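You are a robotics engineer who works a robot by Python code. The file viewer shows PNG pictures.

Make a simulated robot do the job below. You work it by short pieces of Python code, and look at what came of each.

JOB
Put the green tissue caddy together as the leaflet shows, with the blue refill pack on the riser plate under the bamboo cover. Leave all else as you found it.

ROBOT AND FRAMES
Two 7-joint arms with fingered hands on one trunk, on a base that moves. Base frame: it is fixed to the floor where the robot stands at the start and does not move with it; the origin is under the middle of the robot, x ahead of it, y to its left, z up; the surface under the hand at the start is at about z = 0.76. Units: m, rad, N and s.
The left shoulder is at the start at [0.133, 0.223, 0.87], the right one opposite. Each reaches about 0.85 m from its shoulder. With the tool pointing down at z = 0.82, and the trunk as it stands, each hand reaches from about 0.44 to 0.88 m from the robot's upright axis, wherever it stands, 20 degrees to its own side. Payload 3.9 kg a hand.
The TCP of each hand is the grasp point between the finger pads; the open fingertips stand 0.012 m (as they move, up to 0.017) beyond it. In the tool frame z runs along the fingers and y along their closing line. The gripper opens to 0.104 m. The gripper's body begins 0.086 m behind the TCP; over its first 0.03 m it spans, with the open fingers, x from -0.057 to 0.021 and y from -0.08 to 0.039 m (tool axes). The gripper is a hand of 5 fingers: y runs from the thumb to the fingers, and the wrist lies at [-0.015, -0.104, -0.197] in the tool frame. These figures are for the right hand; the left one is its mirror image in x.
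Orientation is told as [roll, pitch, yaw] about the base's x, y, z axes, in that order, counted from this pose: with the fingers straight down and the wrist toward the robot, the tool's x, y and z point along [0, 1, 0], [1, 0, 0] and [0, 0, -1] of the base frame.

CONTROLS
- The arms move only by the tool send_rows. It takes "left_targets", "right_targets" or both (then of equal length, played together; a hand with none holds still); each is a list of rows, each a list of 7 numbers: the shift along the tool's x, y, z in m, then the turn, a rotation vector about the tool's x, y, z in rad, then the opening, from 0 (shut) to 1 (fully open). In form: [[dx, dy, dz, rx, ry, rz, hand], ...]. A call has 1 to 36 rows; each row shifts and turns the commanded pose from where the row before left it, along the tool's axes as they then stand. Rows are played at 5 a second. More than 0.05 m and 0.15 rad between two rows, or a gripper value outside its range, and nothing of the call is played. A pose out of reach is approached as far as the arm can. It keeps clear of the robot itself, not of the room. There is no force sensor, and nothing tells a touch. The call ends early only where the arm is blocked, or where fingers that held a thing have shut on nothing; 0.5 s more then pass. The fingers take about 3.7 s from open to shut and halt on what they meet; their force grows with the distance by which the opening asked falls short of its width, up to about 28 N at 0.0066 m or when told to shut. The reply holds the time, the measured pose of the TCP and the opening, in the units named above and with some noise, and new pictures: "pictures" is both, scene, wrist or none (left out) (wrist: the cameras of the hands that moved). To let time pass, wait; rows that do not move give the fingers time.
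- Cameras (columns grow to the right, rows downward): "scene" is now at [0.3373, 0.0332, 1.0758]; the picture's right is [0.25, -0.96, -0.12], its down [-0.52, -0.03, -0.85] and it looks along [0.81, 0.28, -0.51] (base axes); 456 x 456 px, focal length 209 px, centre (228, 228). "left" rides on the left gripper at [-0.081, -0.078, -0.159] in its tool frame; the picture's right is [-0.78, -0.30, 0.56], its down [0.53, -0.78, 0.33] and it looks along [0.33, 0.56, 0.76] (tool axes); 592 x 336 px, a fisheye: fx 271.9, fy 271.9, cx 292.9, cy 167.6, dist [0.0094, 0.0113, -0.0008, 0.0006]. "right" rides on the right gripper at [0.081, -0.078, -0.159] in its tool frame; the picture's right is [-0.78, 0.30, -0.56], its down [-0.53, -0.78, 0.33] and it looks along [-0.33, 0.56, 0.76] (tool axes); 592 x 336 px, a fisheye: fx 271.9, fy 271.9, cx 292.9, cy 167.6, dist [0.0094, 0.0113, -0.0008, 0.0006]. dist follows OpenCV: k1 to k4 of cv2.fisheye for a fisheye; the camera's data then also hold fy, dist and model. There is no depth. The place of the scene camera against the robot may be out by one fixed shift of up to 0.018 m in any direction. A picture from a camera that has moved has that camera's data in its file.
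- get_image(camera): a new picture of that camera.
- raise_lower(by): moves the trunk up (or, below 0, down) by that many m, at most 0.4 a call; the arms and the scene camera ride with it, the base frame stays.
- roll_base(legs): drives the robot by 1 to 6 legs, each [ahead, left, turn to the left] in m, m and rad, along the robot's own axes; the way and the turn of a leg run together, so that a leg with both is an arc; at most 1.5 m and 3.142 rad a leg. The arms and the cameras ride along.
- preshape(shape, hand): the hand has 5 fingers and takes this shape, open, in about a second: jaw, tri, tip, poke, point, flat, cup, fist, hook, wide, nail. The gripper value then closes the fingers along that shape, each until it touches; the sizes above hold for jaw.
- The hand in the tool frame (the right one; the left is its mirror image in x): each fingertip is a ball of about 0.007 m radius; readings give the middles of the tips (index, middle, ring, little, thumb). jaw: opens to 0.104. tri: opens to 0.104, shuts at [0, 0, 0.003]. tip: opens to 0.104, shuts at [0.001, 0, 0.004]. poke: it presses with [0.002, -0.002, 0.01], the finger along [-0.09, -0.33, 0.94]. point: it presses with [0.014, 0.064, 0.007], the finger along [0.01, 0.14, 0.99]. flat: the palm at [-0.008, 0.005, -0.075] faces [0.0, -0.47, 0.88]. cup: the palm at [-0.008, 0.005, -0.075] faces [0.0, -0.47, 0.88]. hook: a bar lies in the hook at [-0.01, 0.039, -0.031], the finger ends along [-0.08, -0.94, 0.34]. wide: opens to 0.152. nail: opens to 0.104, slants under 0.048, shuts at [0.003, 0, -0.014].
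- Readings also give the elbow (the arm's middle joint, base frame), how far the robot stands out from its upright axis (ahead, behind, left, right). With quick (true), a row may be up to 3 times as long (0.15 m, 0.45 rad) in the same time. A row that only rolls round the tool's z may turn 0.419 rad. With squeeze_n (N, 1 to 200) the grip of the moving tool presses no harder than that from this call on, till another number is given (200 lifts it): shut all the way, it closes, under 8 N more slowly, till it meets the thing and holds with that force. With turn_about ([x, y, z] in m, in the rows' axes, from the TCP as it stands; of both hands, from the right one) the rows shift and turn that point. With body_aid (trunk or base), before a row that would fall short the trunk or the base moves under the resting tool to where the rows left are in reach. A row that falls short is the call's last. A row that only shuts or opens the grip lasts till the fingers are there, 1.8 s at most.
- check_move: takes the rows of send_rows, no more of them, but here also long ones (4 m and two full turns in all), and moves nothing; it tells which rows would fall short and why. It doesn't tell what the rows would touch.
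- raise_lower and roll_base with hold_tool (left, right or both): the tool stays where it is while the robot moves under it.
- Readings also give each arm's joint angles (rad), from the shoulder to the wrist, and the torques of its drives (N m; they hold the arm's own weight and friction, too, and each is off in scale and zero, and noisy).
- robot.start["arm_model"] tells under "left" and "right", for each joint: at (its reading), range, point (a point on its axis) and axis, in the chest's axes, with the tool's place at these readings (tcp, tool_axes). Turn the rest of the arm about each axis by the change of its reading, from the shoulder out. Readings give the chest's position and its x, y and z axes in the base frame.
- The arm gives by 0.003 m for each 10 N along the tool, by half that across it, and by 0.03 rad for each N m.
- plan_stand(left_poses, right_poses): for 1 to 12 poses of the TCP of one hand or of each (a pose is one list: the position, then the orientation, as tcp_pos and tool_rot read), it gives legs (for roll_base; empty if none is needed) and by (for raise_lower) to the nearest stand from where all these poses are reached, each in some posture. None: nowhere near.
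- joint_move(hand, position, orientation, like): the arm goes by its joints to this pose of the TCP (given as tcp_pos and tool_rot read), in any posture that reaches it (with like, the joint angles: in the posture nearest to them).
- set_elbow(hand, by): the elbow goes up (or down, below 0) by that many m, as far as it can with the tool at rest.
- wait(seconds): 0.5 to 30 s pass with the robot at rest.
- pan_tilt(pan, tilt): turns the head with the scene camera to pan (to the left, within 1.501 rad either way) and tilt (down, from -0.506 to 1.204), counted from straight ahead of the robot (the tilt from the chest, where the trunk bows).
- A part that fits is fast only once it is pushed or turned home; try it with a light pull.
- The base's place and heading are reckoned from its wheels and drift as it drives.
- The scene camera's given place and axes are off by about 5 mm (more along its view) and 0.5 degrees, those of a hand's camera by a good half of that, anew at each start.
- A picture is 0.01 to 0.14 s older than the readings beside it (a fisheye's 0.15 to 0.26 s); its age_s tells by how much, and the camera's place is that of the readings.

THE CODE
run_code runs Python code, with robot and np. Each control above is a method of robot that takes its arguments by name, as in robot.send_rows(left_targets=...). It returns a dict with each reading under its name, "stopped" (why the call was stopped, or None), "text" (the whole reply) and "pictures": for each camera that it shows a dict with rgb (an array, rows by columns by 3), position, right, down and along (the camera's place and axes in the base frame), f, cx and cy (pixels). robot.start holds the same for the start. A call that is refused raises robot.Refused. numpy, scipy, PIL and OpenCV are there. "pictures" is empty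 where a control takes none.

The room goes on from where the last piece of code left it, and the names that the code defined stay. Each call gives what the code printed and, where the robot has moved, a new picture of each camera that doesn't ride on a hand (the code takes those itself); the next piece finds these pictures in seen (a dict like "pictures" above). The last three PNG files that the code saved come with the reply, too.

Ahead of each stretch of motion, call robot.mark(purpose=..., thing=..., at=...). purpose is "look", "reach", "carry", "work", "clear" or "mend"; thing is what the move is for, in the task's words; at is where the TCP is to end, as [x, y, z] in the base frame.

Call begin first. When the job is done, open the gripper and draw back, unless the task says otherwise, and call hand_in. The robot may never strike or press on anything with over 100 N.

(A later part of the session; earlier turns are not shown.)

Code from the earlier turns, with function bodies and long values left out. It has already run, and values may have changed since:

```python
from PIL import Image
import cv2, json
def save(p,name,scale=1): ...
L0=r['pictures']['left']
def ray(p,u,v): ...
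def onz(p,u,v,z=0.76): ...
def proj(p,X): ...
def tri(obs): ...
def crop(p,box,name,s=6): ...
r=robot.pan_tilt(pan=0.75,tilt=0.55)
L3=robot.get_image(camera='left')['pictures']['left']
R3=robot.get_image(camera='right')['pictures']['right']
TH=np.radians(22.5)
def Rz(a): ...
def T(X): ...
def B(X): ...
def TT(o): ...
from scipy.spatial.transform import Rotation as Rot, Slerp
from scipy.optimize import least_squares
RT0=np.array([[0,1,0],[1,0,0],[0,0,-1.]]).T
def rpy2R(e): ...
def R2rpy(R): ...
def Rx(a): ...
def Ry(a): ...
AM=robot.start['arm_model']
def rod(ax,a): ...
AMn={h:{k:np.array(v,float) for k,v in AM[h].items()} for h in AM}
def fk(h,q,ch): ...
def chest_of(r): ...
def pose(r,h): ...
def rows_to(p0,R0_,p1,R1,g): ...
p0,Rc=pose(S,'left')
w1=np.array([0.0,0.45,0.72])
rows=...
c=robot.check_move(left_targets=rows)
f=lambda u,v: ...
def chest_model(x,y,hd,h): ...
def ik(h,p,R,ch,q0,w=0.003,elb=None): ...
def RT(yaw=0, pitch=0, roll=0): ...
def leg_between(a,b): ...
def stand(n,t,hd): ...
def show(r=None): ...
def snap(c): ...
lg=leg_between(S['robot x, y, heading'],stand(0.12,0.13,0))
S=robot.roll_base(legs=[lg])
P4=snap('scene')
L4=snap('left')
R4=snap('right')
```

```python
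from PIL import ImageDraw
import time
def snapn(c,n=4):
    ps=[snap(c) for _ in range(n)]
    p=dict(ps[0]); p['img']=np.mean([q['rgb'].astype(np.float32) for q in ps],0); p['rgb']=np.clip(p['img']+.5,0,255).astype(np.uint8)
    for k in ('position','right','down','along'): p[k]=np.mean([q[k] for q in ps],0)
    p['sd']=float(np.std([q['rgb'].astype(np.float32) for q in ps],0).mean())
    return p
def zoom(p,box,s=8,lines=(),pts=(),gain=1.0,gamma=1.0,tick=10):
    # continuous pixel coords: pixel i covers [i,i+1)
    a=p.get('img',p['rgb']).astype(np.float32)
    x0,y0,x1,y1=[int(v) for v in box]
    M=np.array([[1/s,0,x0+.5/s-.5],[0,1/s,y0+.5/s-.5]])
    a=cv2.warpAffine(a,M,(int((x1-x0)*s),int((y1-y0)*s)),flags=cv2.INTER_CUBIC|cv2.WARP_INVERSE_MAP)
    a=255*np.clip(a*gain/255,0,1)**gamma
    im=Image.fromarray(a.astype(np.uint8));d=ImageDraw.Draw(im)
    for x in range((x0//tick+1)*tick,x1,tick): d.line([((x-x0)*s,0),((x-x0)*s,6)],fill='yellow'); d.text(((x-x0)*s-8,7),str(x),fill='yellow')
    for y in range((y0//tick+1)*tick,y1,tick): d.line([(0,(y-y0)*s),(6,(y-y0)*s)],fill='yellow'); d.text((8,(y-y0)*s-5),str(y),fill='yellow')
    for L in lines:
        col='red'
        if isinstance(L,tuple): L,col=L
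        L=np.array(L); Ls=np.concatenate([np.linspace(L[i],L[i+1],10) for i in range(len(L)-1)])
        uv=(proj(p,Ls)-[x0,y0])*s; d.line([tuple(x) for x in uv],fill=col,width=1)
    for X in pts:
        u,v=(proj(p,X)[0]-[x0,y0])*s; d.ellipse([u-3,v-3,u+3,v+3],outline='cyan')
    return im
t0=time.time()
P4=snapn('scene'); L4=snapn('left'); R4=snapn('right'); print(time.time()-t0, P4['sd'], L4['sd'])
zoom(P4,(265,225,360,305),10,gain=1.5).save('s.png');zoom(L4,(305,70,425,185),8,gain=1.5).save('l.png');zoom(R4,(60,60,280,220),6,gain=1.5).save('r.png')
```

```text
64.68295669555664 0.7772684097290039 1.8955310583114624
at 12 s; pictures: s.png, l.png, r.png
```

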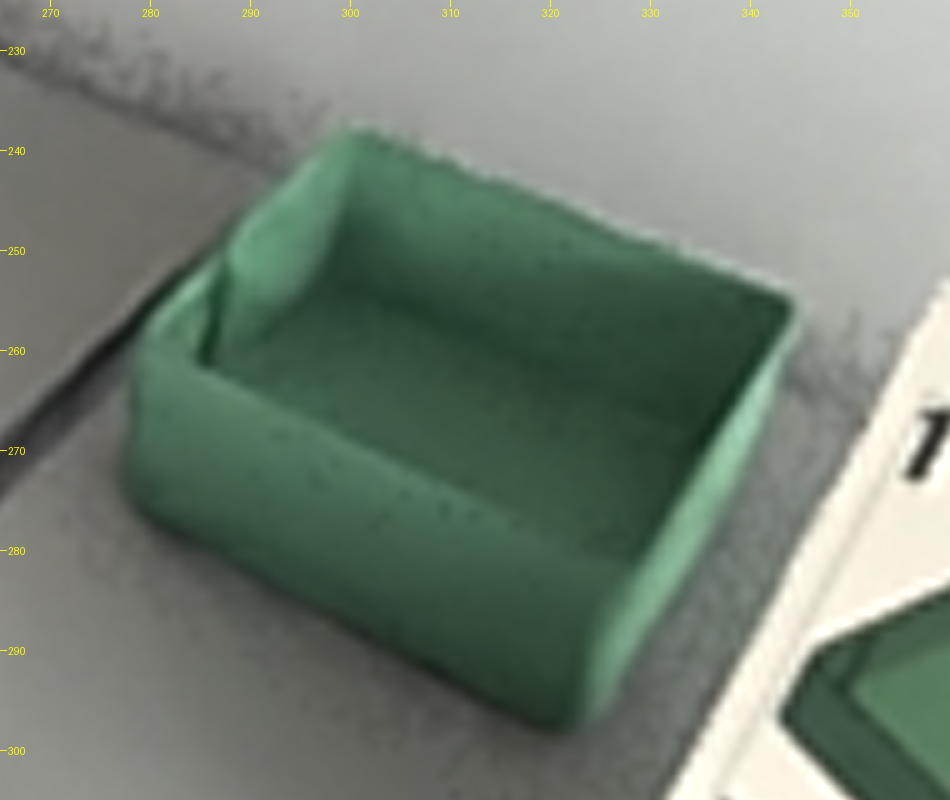

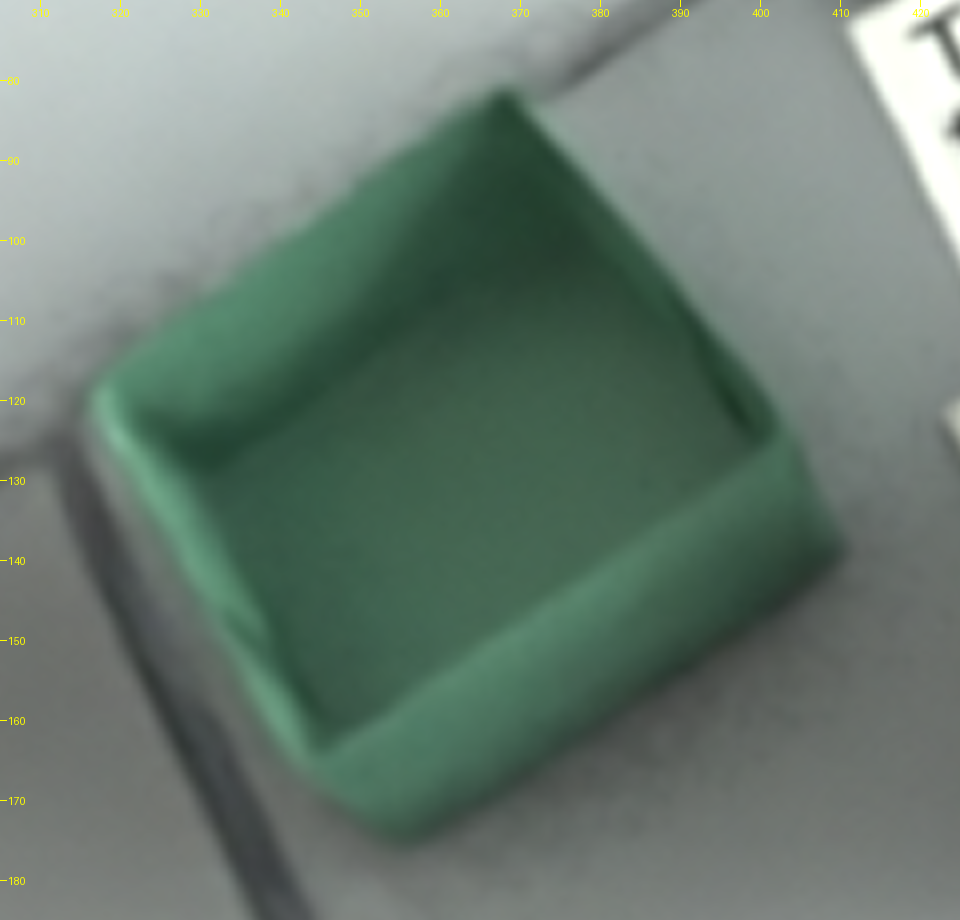

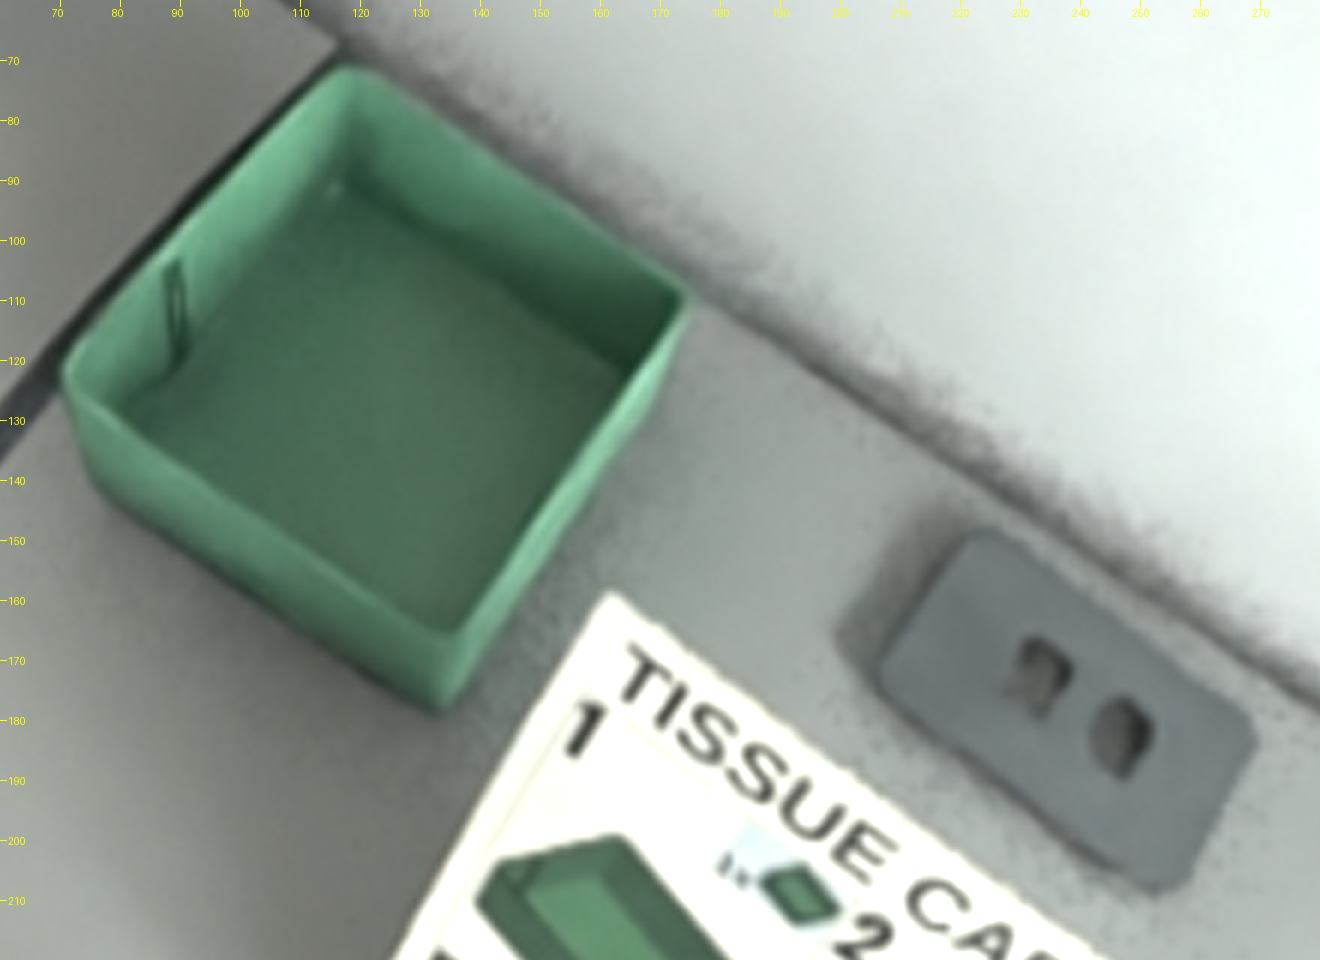

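```python
def rrect(D,W,r,z=0,c=(0,0),n=6):
    P=[]
    for (sx,sy,a0) in [(1,1,0),(-1,1,90),(-1,-1,180),(1,-1,270)]:
        for a in np.radians(np.linspace(a0,a0+90,n)):
            P.append([c[0]+sx*(D/2-r)+r*np.cos(a),c[1]+sy*(W/2-r)+r*np.sin(a),z])
    P.append(P[0]); return np.array(P)
def place(P,n,t,yaw,z=0.76): return B(np.array(P)@Rz(np.radians(yaw)).T+[n,t,z])
def dens(L,k=8):
    L=np.array(L); return np.concatenate([np.linspace(L[i],L[i+1],k,endpoint=False) for i in range(len(L)-1)]+[L[-1:]])
def cdist(p,L,uv):
    Q=proj(p,dens(L)); uv=np.atleast_2d(uv).astype(float)
    a=Q[:-1];d=Q[1:]-Q[:-1];dd=np.maximum((d*d).sum(1),1e-12)
    w=uv[:,None]-a[None]; s=np.clip((w*d).sum(2)/dd,0,1); e=w-s[...,None]*d
    di=np.linalg.norm(e,axis=2); j=di.argmin(1); i=np.arange(len(uv))
    sg=np.sign(d[j,0]*e[i,j,1]-d[j,1]*e[i,j,0]); sg[sg==0]=1
    return di[i,j]*sg
def zp(box,s,pts): return np.array(pts,float)/s+box[:2]
obs=[(P4,'top',zp((265,225),10,[(355,124),(500,175),(700,255),(798,305),(300,160),(170,300),(250,392),(450,490),(720,420),(660,530)])),
 (P4,'bot',zp((265,225),10,[(200,550),(400,660),(555,735),(130,500)])),
 (L4,'top',zp((305,70),8,[(503,86),(400,150),(200,300),(90,405),(150,515),(260,710),(450,675),(700,490),(600,190),(740,360)])),
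 (L4,'bot',zp((305,70),8,[(400,846),(500,785),(750,620),(846,545)])),
 (R4,'top',zp((60,60),6,[(345,64),(450,125),(600,228),(690,298),(250,150),(120,300),(62,372),(180,465),(370,595),(620,400),(500,570)])),
 (R4,'bot',zp((60,60),6,[(105,495),(200,565),(350,668),(435,713),(560,540)]))]
def tubm(x): return dict(top=place(rrect(x[3],x[4],x[6],x[5]),*x[:3]),bot=place(rrect(x[3],x[4],x[6],0),*x[:3]))
def res(x):
    m=tubm(x); return np.concatenate([cdist(p,m[k],uv) for p,k,uv in obs])
s=least_squares(res,[0.9,0.4,0,0.2,0.2,0.085,0.015],x_scale=[.01,.01,1,.01,.01,.01,.01]); print(s.x,np.abs(s.fun).mean(),s.fun.round(1))
tub0=s.x; m=tubm(s.x)
zoom(P4,(265,225,360,305),8,lines=m.values(),gain=1.5).save('s.png');zoom(R4,(60,60,280,220),6,lines=m.values(),gain=1.5).save('r.png')
print('h1',TT([(R3,194/2,146/2),(R4,60+1042/6,60+676/6)]),'h2',TT([(R3,224/2,155/2),(R4,60+1122/6,60+738/6)]))
print('BL',TT([(R3,690/8,20+278/8),(R4,60+985/6,60+527/6),(L4,826/2,120/2)]),'BR',TT([(R3,1085/8,20+405/8),(R4,60+1257/6,60+735/6),(L4,910/2,71/2)]))
for u,v in [(985,527),(1257,735),(1165,895),(875,670),(1042,676),(1122,738)]: print(T(onz(R4,60+u/6,60+v/6,0.78)))
print('leaf',TT([(L4,822/2,147/2),(R4,323/2,317/2),(P4,1080/3,759/3)]),TT([(L4,915/2,360/2),(R4,226/2,493/2),(P4,942/3,1020/3)]),T(onz(L4,846/2,245/2)))
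```

```text
[ 0.8964  0.399   1.3973  0.1883  0.1951  0.0937 -0.0369] 1.3461786082303822 [ 0.1  2.7  2.7  1.7  2.6  1.8 -1.7 -1.7 -2.8 -2.1 -1.8 -1.8 -2.7  0.5 -1.9 -1.6 -1.7  0.5  0.7  0.4  2.6  1.6 -1.2 -1.2 -0.   0.6  1.3  0.5 -0.8  0.4 -0.1
  1.3 -1.8 -2.8 -1.4 -0.1  0.2  2.1  1.9 -0.4  0.2  0.6  0.4  2.2]
h1 (array([0.97  , 0.074 , 0.7747]), [[0.7, -1.0], [-0.9, 0.7]]) h2 (array([0.9654, 0.0255, 0.7763]), [[0.4, -0.7], [-0.6, 0.5]])
BL (array([1.0314, 0.1349, 0.7603]), [[0.6, 0.2], [-1.7, -0.3], [0.3, -1.1]]) BR (array([ 1.0131, -0.0347,  0.7676]), [[0.5, 0.7], [-2.0, -0.6], [0.4, -1.6]])
[1.0216 0.1322 0.78  ]
[ 1.0077 -0.0368  0.78  ]
[ 0.9072 -0.0252  0.78  ]
[0.9268 0.1434 0.78  ]
[0.9706 0.0737 0.78  ]
[0.9657 0.0256 0.78  ]
leaf (array([0.7809, 0.2466, 1.0342]), [[-0.5, -3.1], [-3.8, -1.2], [0.8, 1.9]]) (array([0.6342, 0.2596, 0.7751]), [[-0.2, -3.1], [-2.8, -0.3], [0.2, 1.8]]) [0.822 0.247 0.76 ]
at 12 s; pictures: s.png, r.png
```

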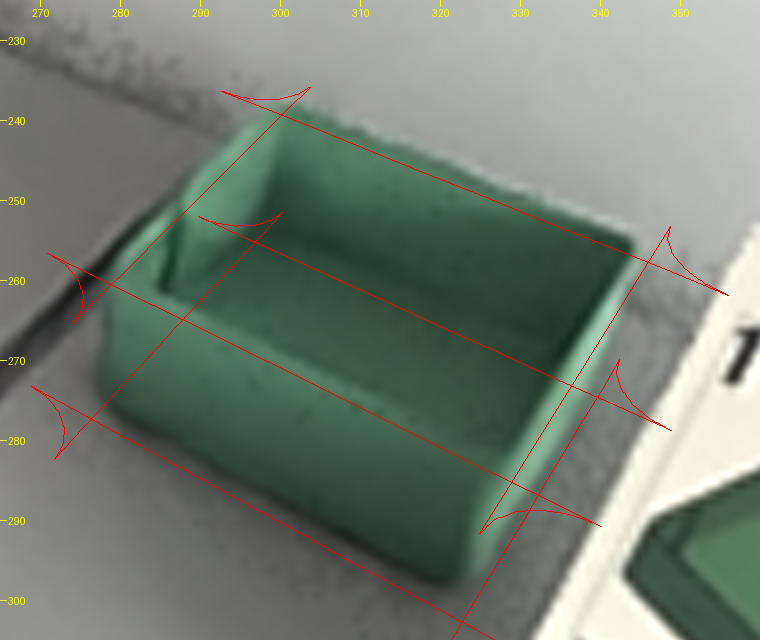

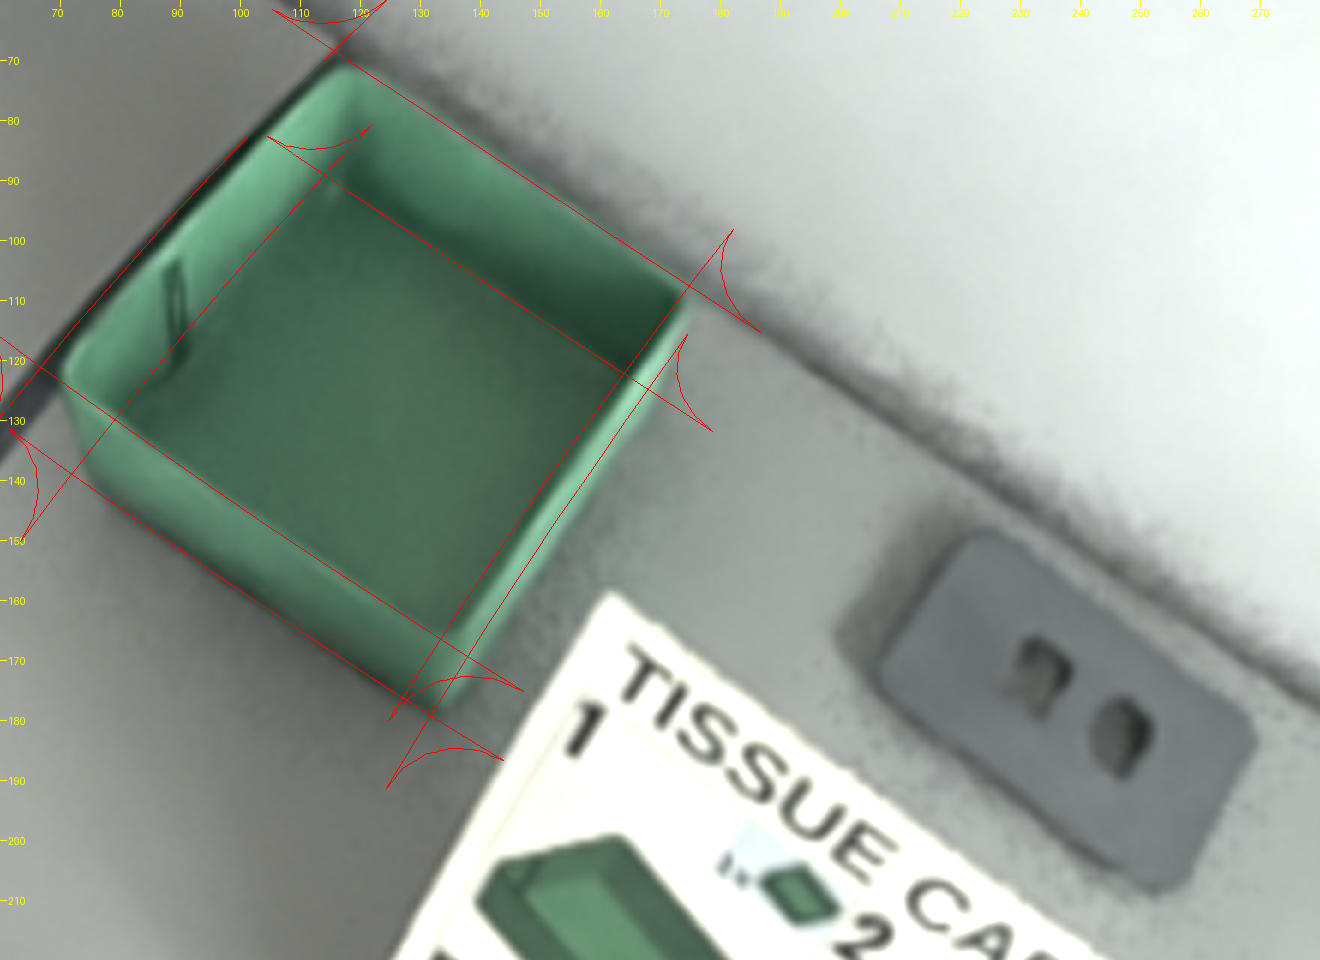

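```python
GR={'left':1.0,'right':1.0}
def plan(h,wps,sm=2.0,start=None,wrot=0.12):
    # wps: (pos_base,R,grip,speed m/row[,min rows])
    p,R=start or pose(S,h); g=GR[h]; Rs=R
    ts=[0.];V=[np.r_[p,0,0,0,g]]
    for w in wps:
        p1=p if w[0] is None else np.array(w[0],float); R1=R if w[1] is None else w[1]; g1=g if w[2] is None else w[2]
        rv=Rot.from_matrix(R1@R.T).as_rotvec()
        d=max(np.linalg.norm(p1-p)/w[3],np.linalg.norm(rv)/wrot,abs(g1-g)/0.06,w[4] if len(w)>4 else 0.2)
        t0=ts[-1]
        for k in range(1,9):
            a=k/8; Rk=Rot.from_rotvec(rv*a).as_matrix()@R
            ts.append(t0+d*a);V.append(np.r_[p+(p1-p)*a,Rot.from_matrix(Rk@Rs.T).as_rotvec(),g+(g1-g)*a])
        p,R,g=p1,R1,g1
    ts=np.array(ts);V=np.array(V);tot=ts[-1]+sm;N=int(np.ceil(tot-1e-6))
    out=[]
    for i in range(N+1):
        tt=tot*i/N-np.linspace(0,sm,21)
        v=np.array([np.interp(tt,ts,V[:,j]).mean() for j in range(7)])
        out.append((v[:3],Rot.from_rotvec(v[3:6]).as_matrix()@Rs,float(np.clip(v[6],0,1))))
    return out
def torows(path): return [rows_to(a[0],a[1],b[0],b[1],b[2])[0] for a,b in zip(path[:-1],path[1:])]
def run(left=None,right=None,check=True,**kw):
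    global S
    rows={h:torows(p) for h,p in (('left',left),('right',right)) if p is not None}
    N=max(len(r) for r in rows.values())
    for h in rows: rows[h]+= [[0,0,0,0,0,0,rows[h][-1][6]]]*(N-len(rows[h]))
    for i in range(0,N,36):
        a={h+'_targets':rows[h][i:i+36] for h in rows}
        if check:
            c=robot.check_move(**a)
            if 'fall short' in c['text']: print('NOT RUN:',c['text']); return False
        r=robot.send_rows(**a,**kw); S={**S,**r}
        for h in rows: GR[h]=rows[h][i:i+36][-1][6]
        if r['stopped']: print('STOPPED',r['text']); return False
    show(); return True
Rg=RT(1,-15)
pth=plan('left',[(B([0.66,0.42,1.08]),RT(1,-10),0.7,0.04),(B([0.797,0.40,0.90]),Rg,0.45,0.035)])
print(len(pth)); print(robot.check_move(left_targets=torows(pth))['text'])
run(left=pth)
P5=snapn('scene',1);L5=snapn('left',2);R5=snapn('right',2); S5=S
zoom(P5,(200,180,400,360),5,gain=1.5).save('s.png');save(L5,'l.png',2);zoom(R5,(0,40,220,260),5,gain=1.3).save('r.png')
```

```text
16
every row is in reach
left fingertips at the last pose, as now bent (base frame): [[0.638, 0.691, 0.915], [0.632, 0.708, 0.914], [0.625, 0.723, 0.918], [0.612, 0.734, 0.936], [0.531, 0.652, 0.885]]
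t 15.8 stopped None
left tcp(T) [0.798  0.3996 0.9023] rpy(T) [ -0.29 -14.95   0.88] w 0.0465 q [1.194, 0.731, -1.309, 1.326, 0.627, -0.782, 0.89] elb [0.3767 0.5581 1.1003]
right tcp(T) [0.6896 0.1235 1.2901] rpy(T) [-0.23 -0.11 -0.04] w 0.1037 q [1.834, 0.007, -0.846, 1.051, 0.817, -1.904, 0.752] elb [ 0.4546 -0.0821  1.2868]
base [0.1224 0.1299] -0.04 trunk [-0.311, 0.081] out [0.729, 0.36, 0.502, 0.288]
at 16 s; pictures: scene, s.png, l.png, r.png
```

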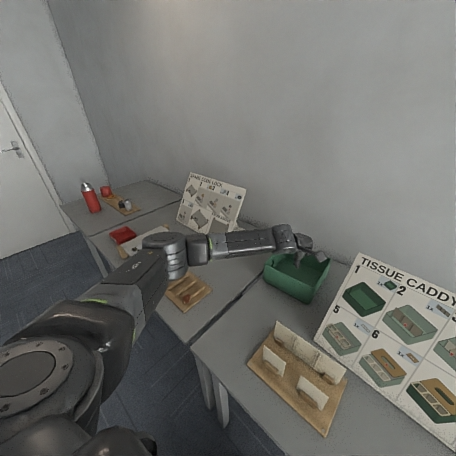

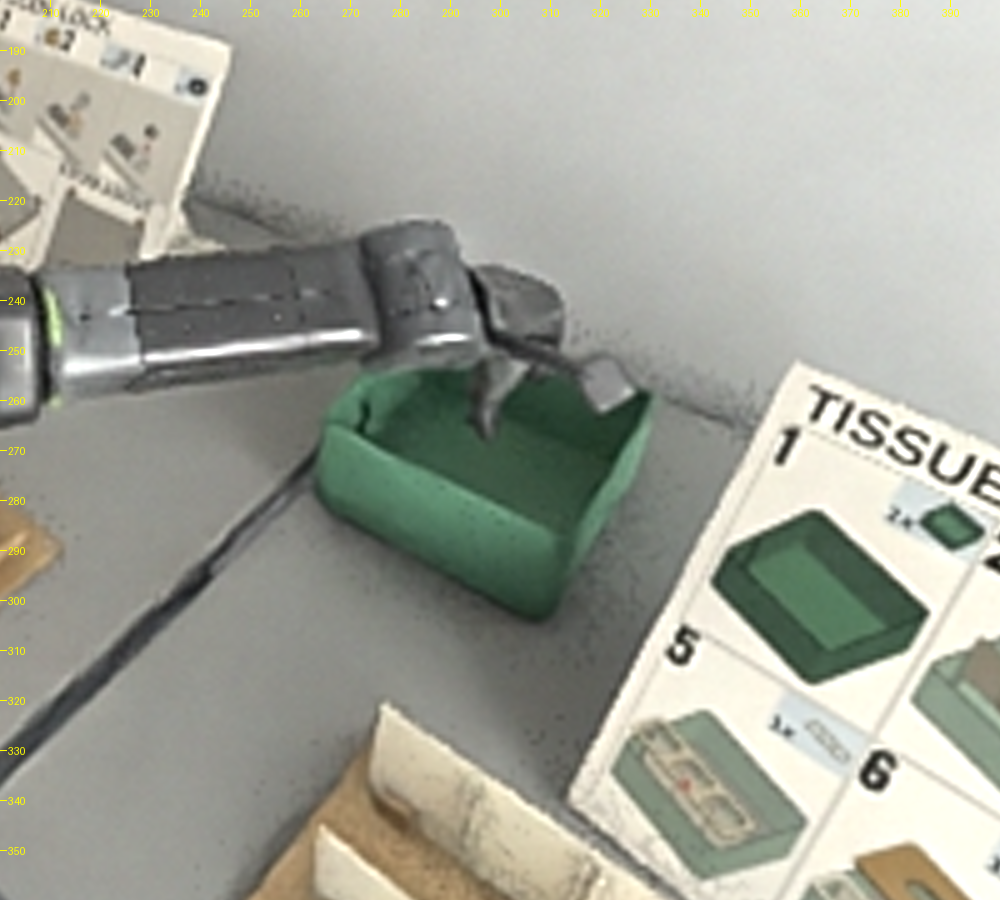

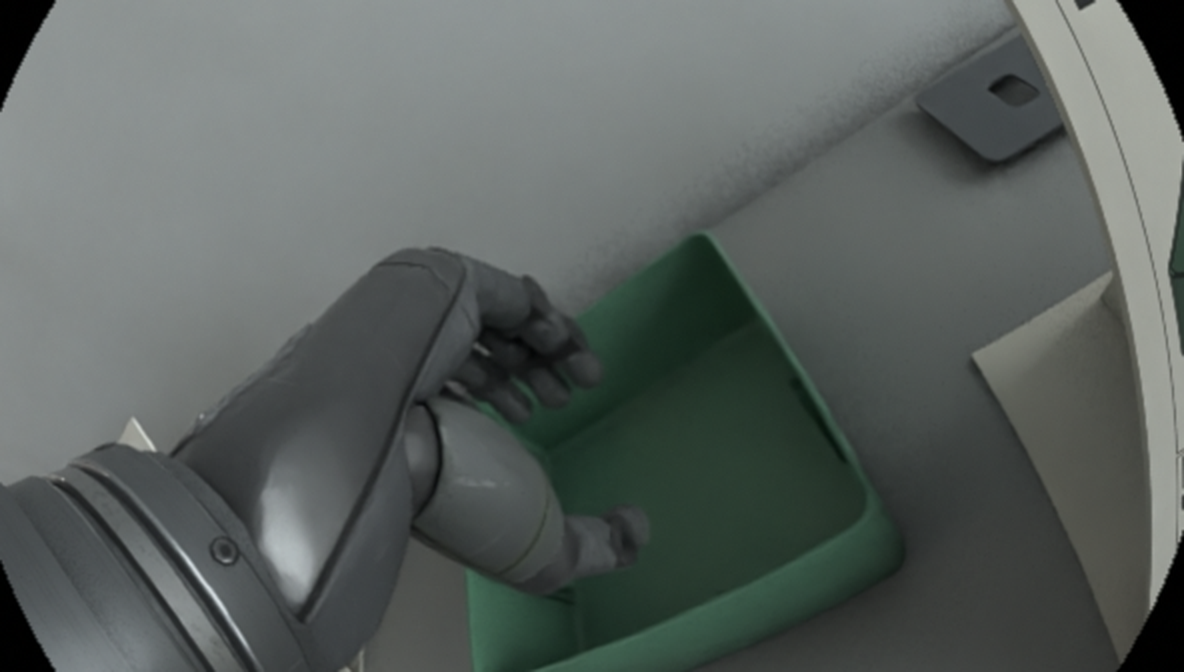

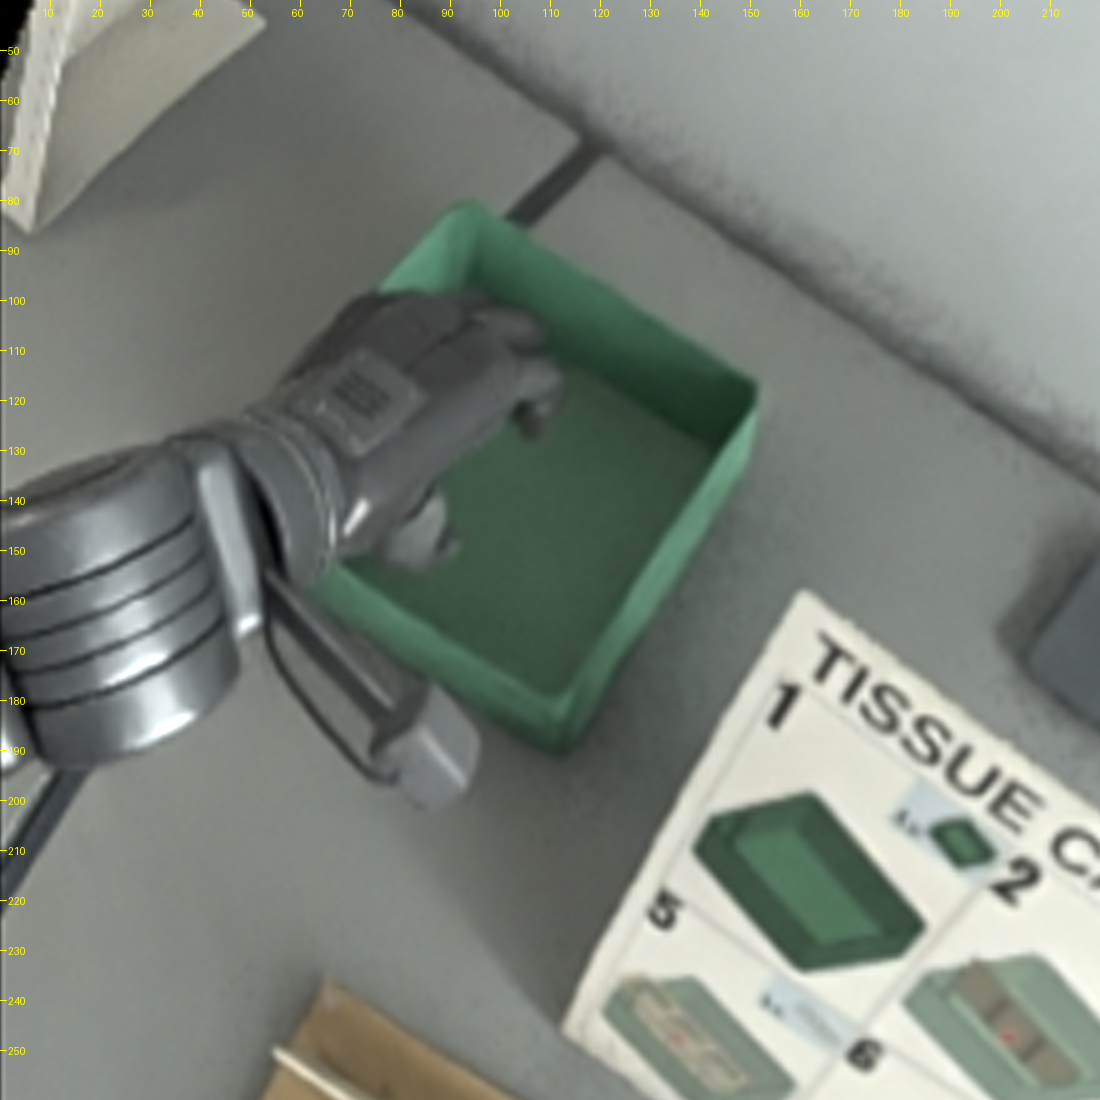

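```python
L5b=snapn('left',1); print('changed since:',np.abs(L5b['img']-L5['img']).mean())
obs=[(L5,'top',zp((0,0),2,[(703,233),(640,275),(590,311),(740,279),(790,357),(840,440),(871,495),(850,532),(750,586),(650,630),(560,665),(490,404),(466,570),(470,650)])),
 (L5,'bot',zp((0,0),2,[(905,555),(880,585),(800,622),(720,657)])),
 (R5,'top',zp((0,40),5,[(465,199),(550,250),(700,345),(759,392),(410,250),(385,283),(680,510),(600,640),(400,608),(500,675)])),
 (R5,'bot',zp((0,40),5,[(350,625),(450,690),(560,754),(640,620)]))]
def tubm(x): return dict(top=place(rrect(x[3],x[4],abs(x[6]),x[5]),*x[:3]),bot=place(rrect(x[3],x[4],abs(x[6]),0),*x[:3]))
def res(x):
    m=tubm(x); return np.concatenate([cdist(p,m[k],uv)*(1 if p is L5 else .5) for p,k,uv in obs]+[[(x[6]-0.016)*300]])
s=least_squares(res,[0.84,0.43,0,0.188,0.195,0.09,0.015],x_scale=[.01,.01,1,.01,.01,.01,.01]); print(s.x,np.abs(s.fun).mean(),s.fun.round(1))
tub1=s.x; m=tubm(s.x)
def tips(h,r=None):
    r=r or S; p,R=pose(r,h); return np.array(r[h+'_fingertips'])@R.T+p
zoom(L5b,(200,90,480,336),4,lines=m.values(),pts=tips('left'),gain=1.5).save('l.png');zoom(R5,(0,40,220,260),4,lines=m.values(),pts=tips('left'),gain=1.3).save('r.png')
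zoom(L5,(440,0,560,110),8,gain=1.6).save('s.png')
print(S['left_fingertips'])
print('riser',TT([(L5,1014/2,90/2),(R4,60+1042/6,60+676/6)]),TT([(L5,917/2,101/2),(R4,60+985/6,60+527/6)]),TT([(L5,993/2,160/2),(R4,60+875/6,60+670/6)]))
```

```text
changed since: 0.8355948
[0.8308 0.4278 3.1355 0.1841 0.1964 0.0909 0.0105] 0.8925058995814892 [ 1.5  1.3  1.5 -0.  -0.3 -0.5 -0.  -0.   0.  -0.6 -0.3 -6.3 -0.1  0.8 -0.1  2.1  0.  -0.3  0.9  1.2  1.1  1.3 -1.2 -1.5  0.5  0.8 -0.9 -0.5 -0.9 -0.8  0.1
 -0.1 -1.6]
[[-0.006, 0.0307, 0.0042], [0.0109, 0.0296, 0.0042], [0.0277, 0.031, -0.001], [0.043, 0.0325, -0.0133], [0.0003, -0.0314, 0.0027]]
riser (array([0.9826, 0.0694, 0.758 ]), [[0.1, 0.0], [-0.0, -0.0]]) (array([1.0363, 0.1305, 0.7577]), [[0.7, 0.1], [-0.1, -0.4]]) (array([0.9334, 0.141 , 0.7632]), [[-1.0, -0.3], [0.0, 0.5]])
at 16 s; pictures: l.png, r.png, s.png
```

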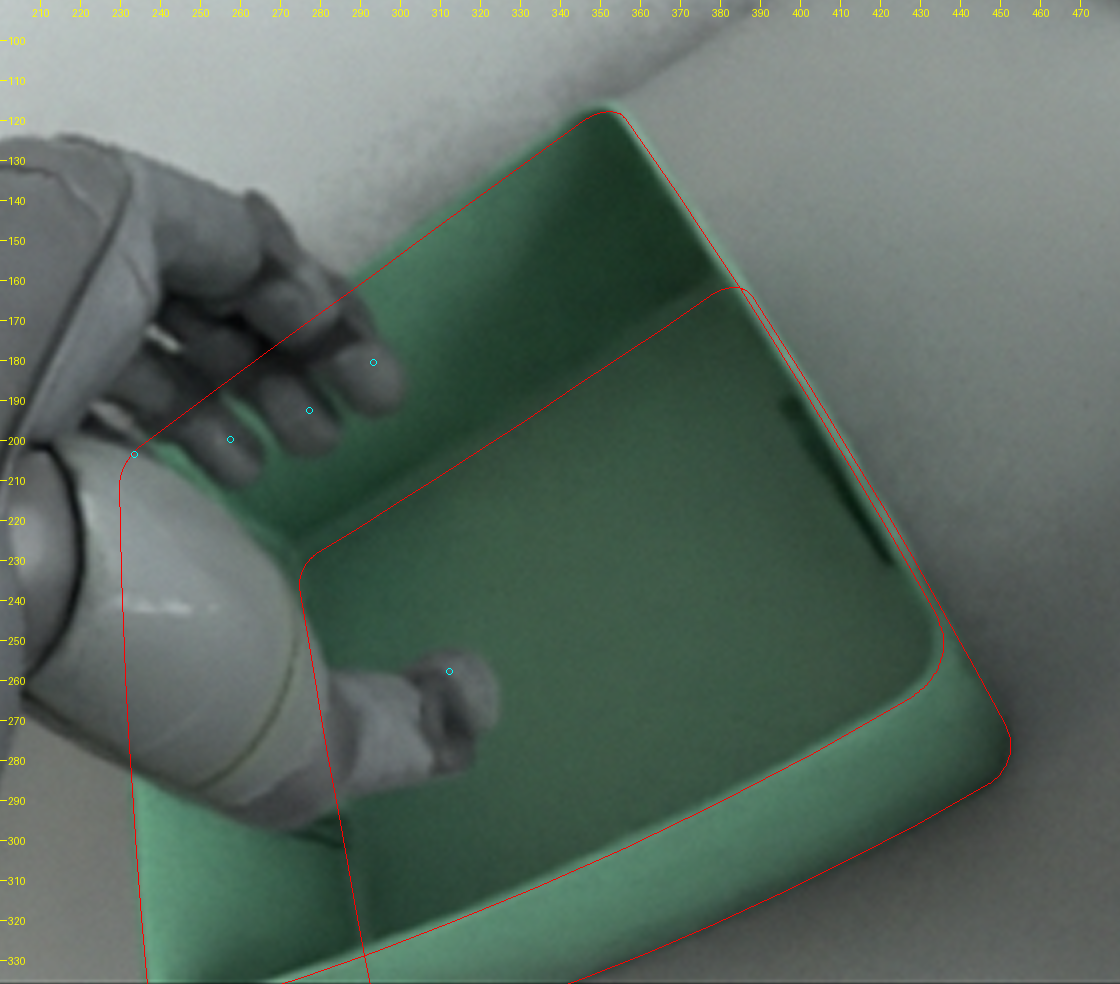

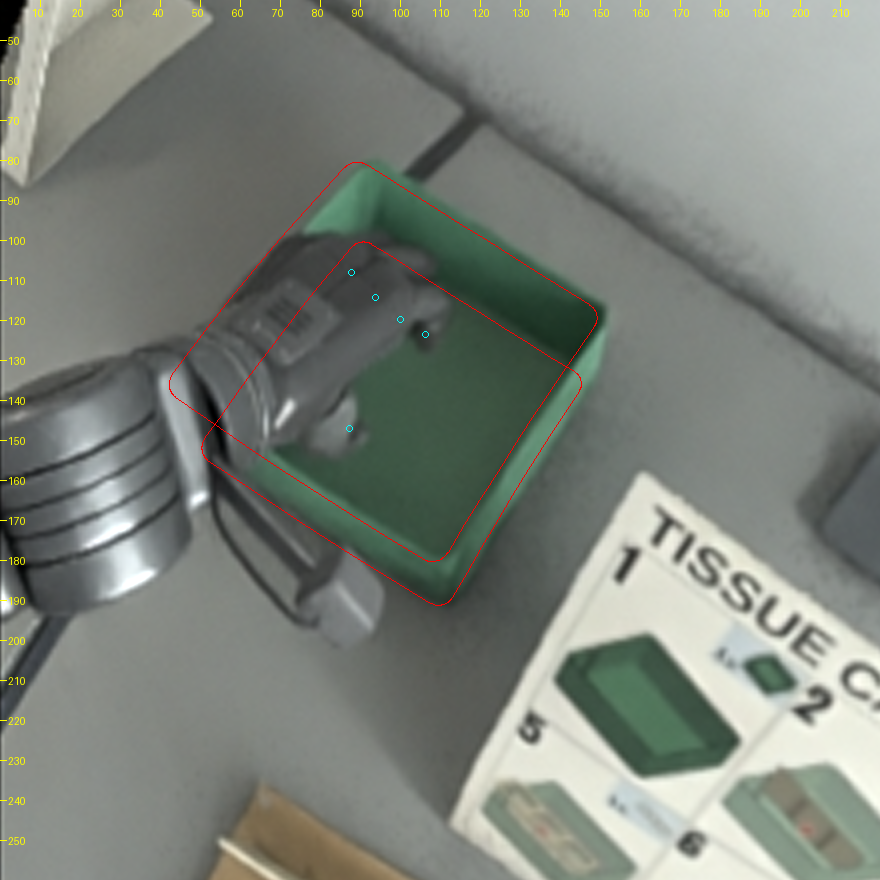

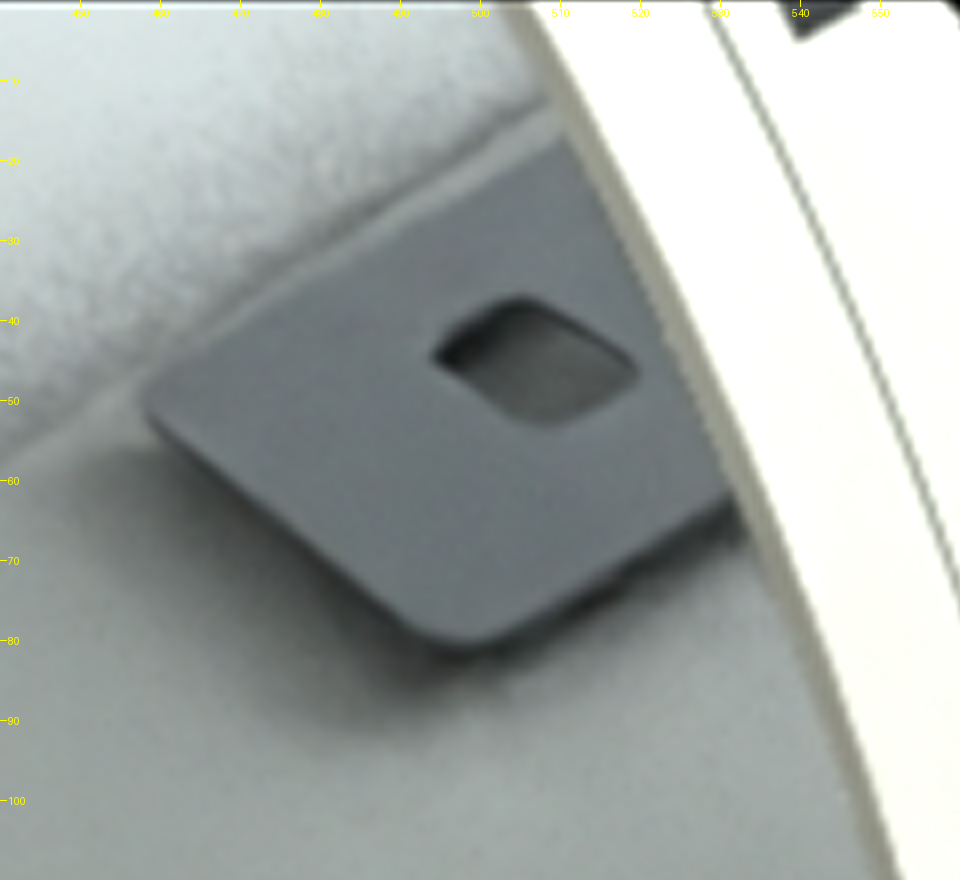

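```python
gw=place([[-0.0915,0,0.032]],*tub1[:3])[0]; print(T(gw))
Rg=RT(3,-15)
robot.mark(purpose='reach',thing='green caddy box',at=gw.tolist())
pth=plan('left',[(gw+[0,0,0.092],Rg,0.42,0.025),(gw+[0,0,0.03],Rg,0.35,0.022),(gw,Rg,0.28,0.015),(None,None,0.0,1),(None,None,0.0,1,1)],sm=1.5)
run(left=pth); print(S['left_fingertips'])
L6=snapn('left',1);R6=snapn('right',1);S6=S
zoom(L6,(0,0,592,336),2,lines=m.values(),gain=1.3,tick=50).save('l.png');zoom(R6,(0,40,220,260),4,gain=1.3).save('r.png')
```

```text
[0.7395 0.4228 0.792 ]
t 19.7 stopped None
left tcp(T) [0.7386 0.4236 0.7927] rpy(T) [  0.29 -14.78   2.65] w 0.0102 q [0.932, 0.799, -1.293, 1.396, 0.305, -0.682, 1.154] elb [0.3351 0.5718 1.0514]
right tcp(T) [0.6895 0.1232 1.2901] rpy(T) [-0.23 -0.11 -0.04] w 0.1037 q [1.834, 0.007, -0.848, 1.049, 0.815, -1.902, 0.75] elb [ 0.4546 -0.0821  1.2868]
base [0.1224 0.1299] -0.04 trunk [-0.311, 0.081] out [0.657, 0.36, 0.519, 0.288]
[[-0.0009, 0.0091, 0.0034], [0.0104, 0.0094, 0.002], [0.0278, 0.0138, -0.0002], [0.0424, 0.0187, -0.0118], [0.0, -0.0024, -0.0009]]
at 20 s; pictures: scene, l.png, r.png
```

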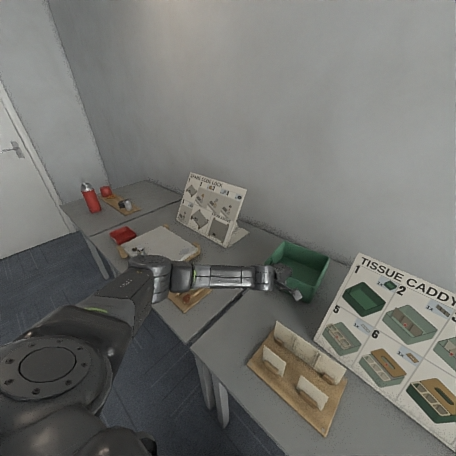

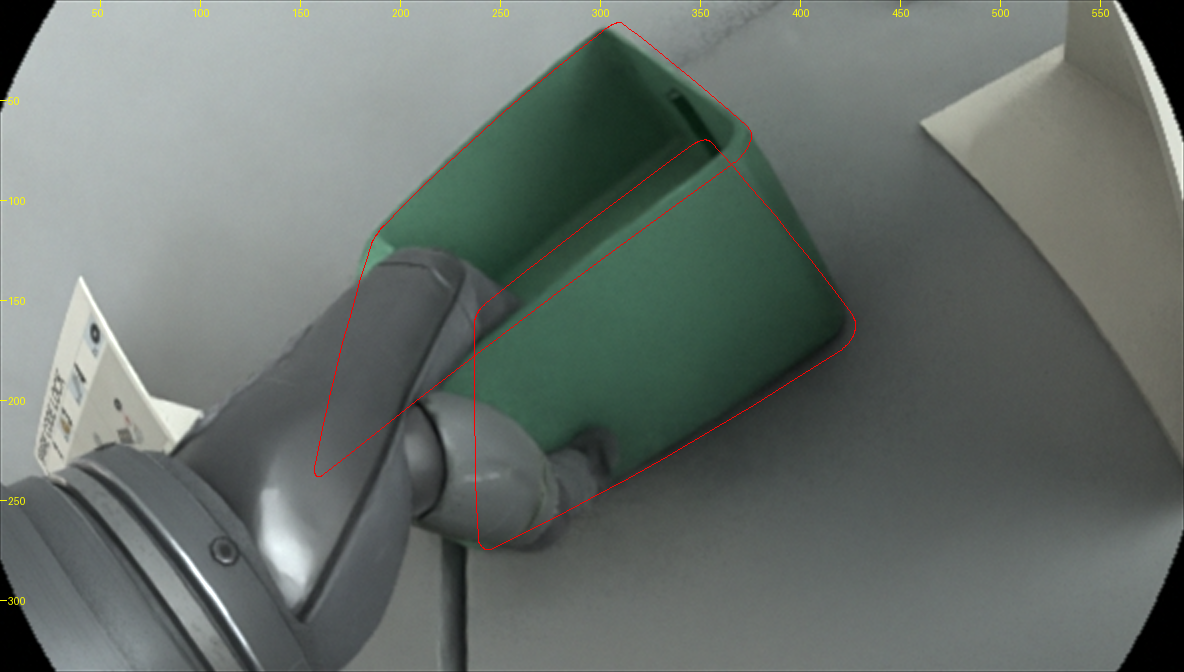

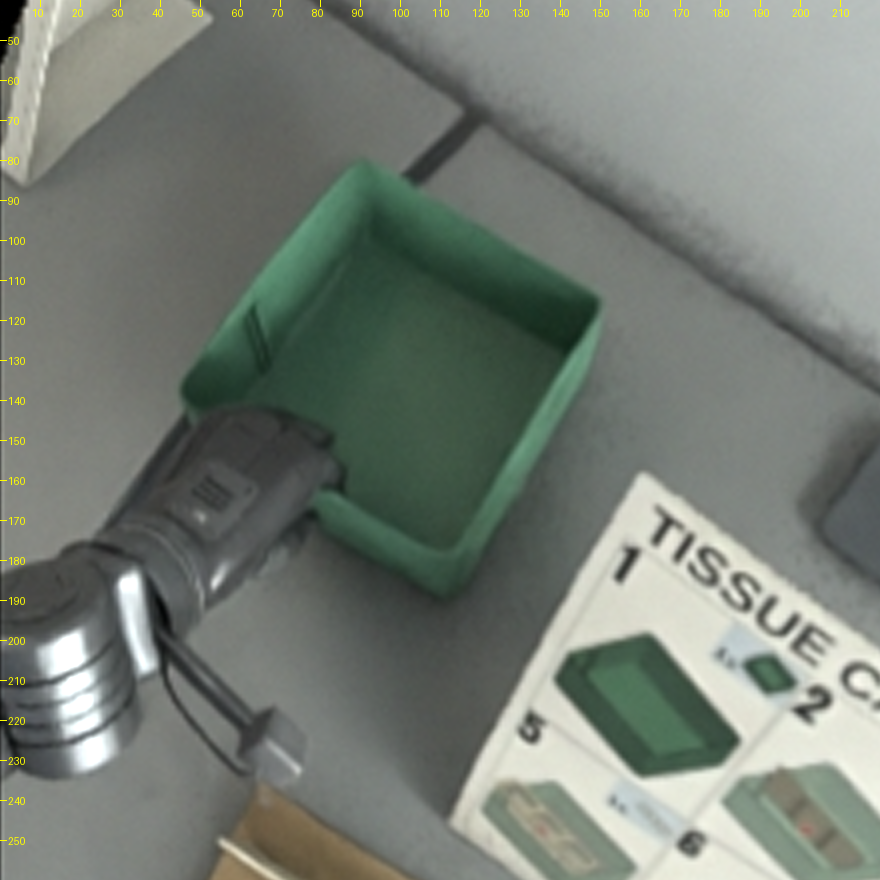

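```python
robot.mark(purpose='carry',thing='green caddy box',at=B([0.395,-0.03,0.793]).tolist())
p,R=pose(S,'left')
pth=plan('left',[(p+[0,0,0.025],Rg,0,0.01),(p+B([-0.04,0,0.155]),Rg,0,0.028)])
run(left=pth); print(S['left_fingertips'])
L7=snapn('left',1);R7=snapn('right',1);S7=S
def carry(P,Sa,Sb,h):
    pa,Ra=pose(Sa,h);pb,Rb=pose(Sb,h); return (np.array(P)-pa)@Ra@Rb.T+pb
ls=[carry(v,S6,S7,'left') for v in m.values()]
zoom(L7,(0,0,592,336),2,lines=ls,gain=1.3,tick=50).save('l.png');zoom(R7,(0,40,220,300),4,lines=ls,gain=1.3).save('r.png')
```

```text
t 22.2 stopped None
left tcp(T) [0.6984 0.4247 0.9468] rpy(T) [  0.06 -15.01   3.45] w 0.0067 q [1.14, 1.023, -1.248, 1.826, 0.564, -1.0, 1.066] elb [0.309  0.6226 1.1199]
right tcp(T) [0.6898 0.1236 1.2899] rpy(T) [-0.23  0.   -0.04] w 0.1037 q [1.831, 0.01, -0.848, 1.054, 0.815, -1.902, 0.752] elb [ 0.4546 -0.0821  1.2868]
base [0.1224 0.1299] -0.04 trunk [-0.311, 0.081] out [0.642, 0.359, 0.569, 0.287]
[[-0.0097, 0.0097, 0.0029], [0.0112, 0.0084, 0.0016], [0.0279, 0.0128, -0.0008], [0.0421, 0.0098, -0.0115], [-0.0033, -0.0026, 0.0001]]
at 22 s; pictures: scene, l.png, r.png
```

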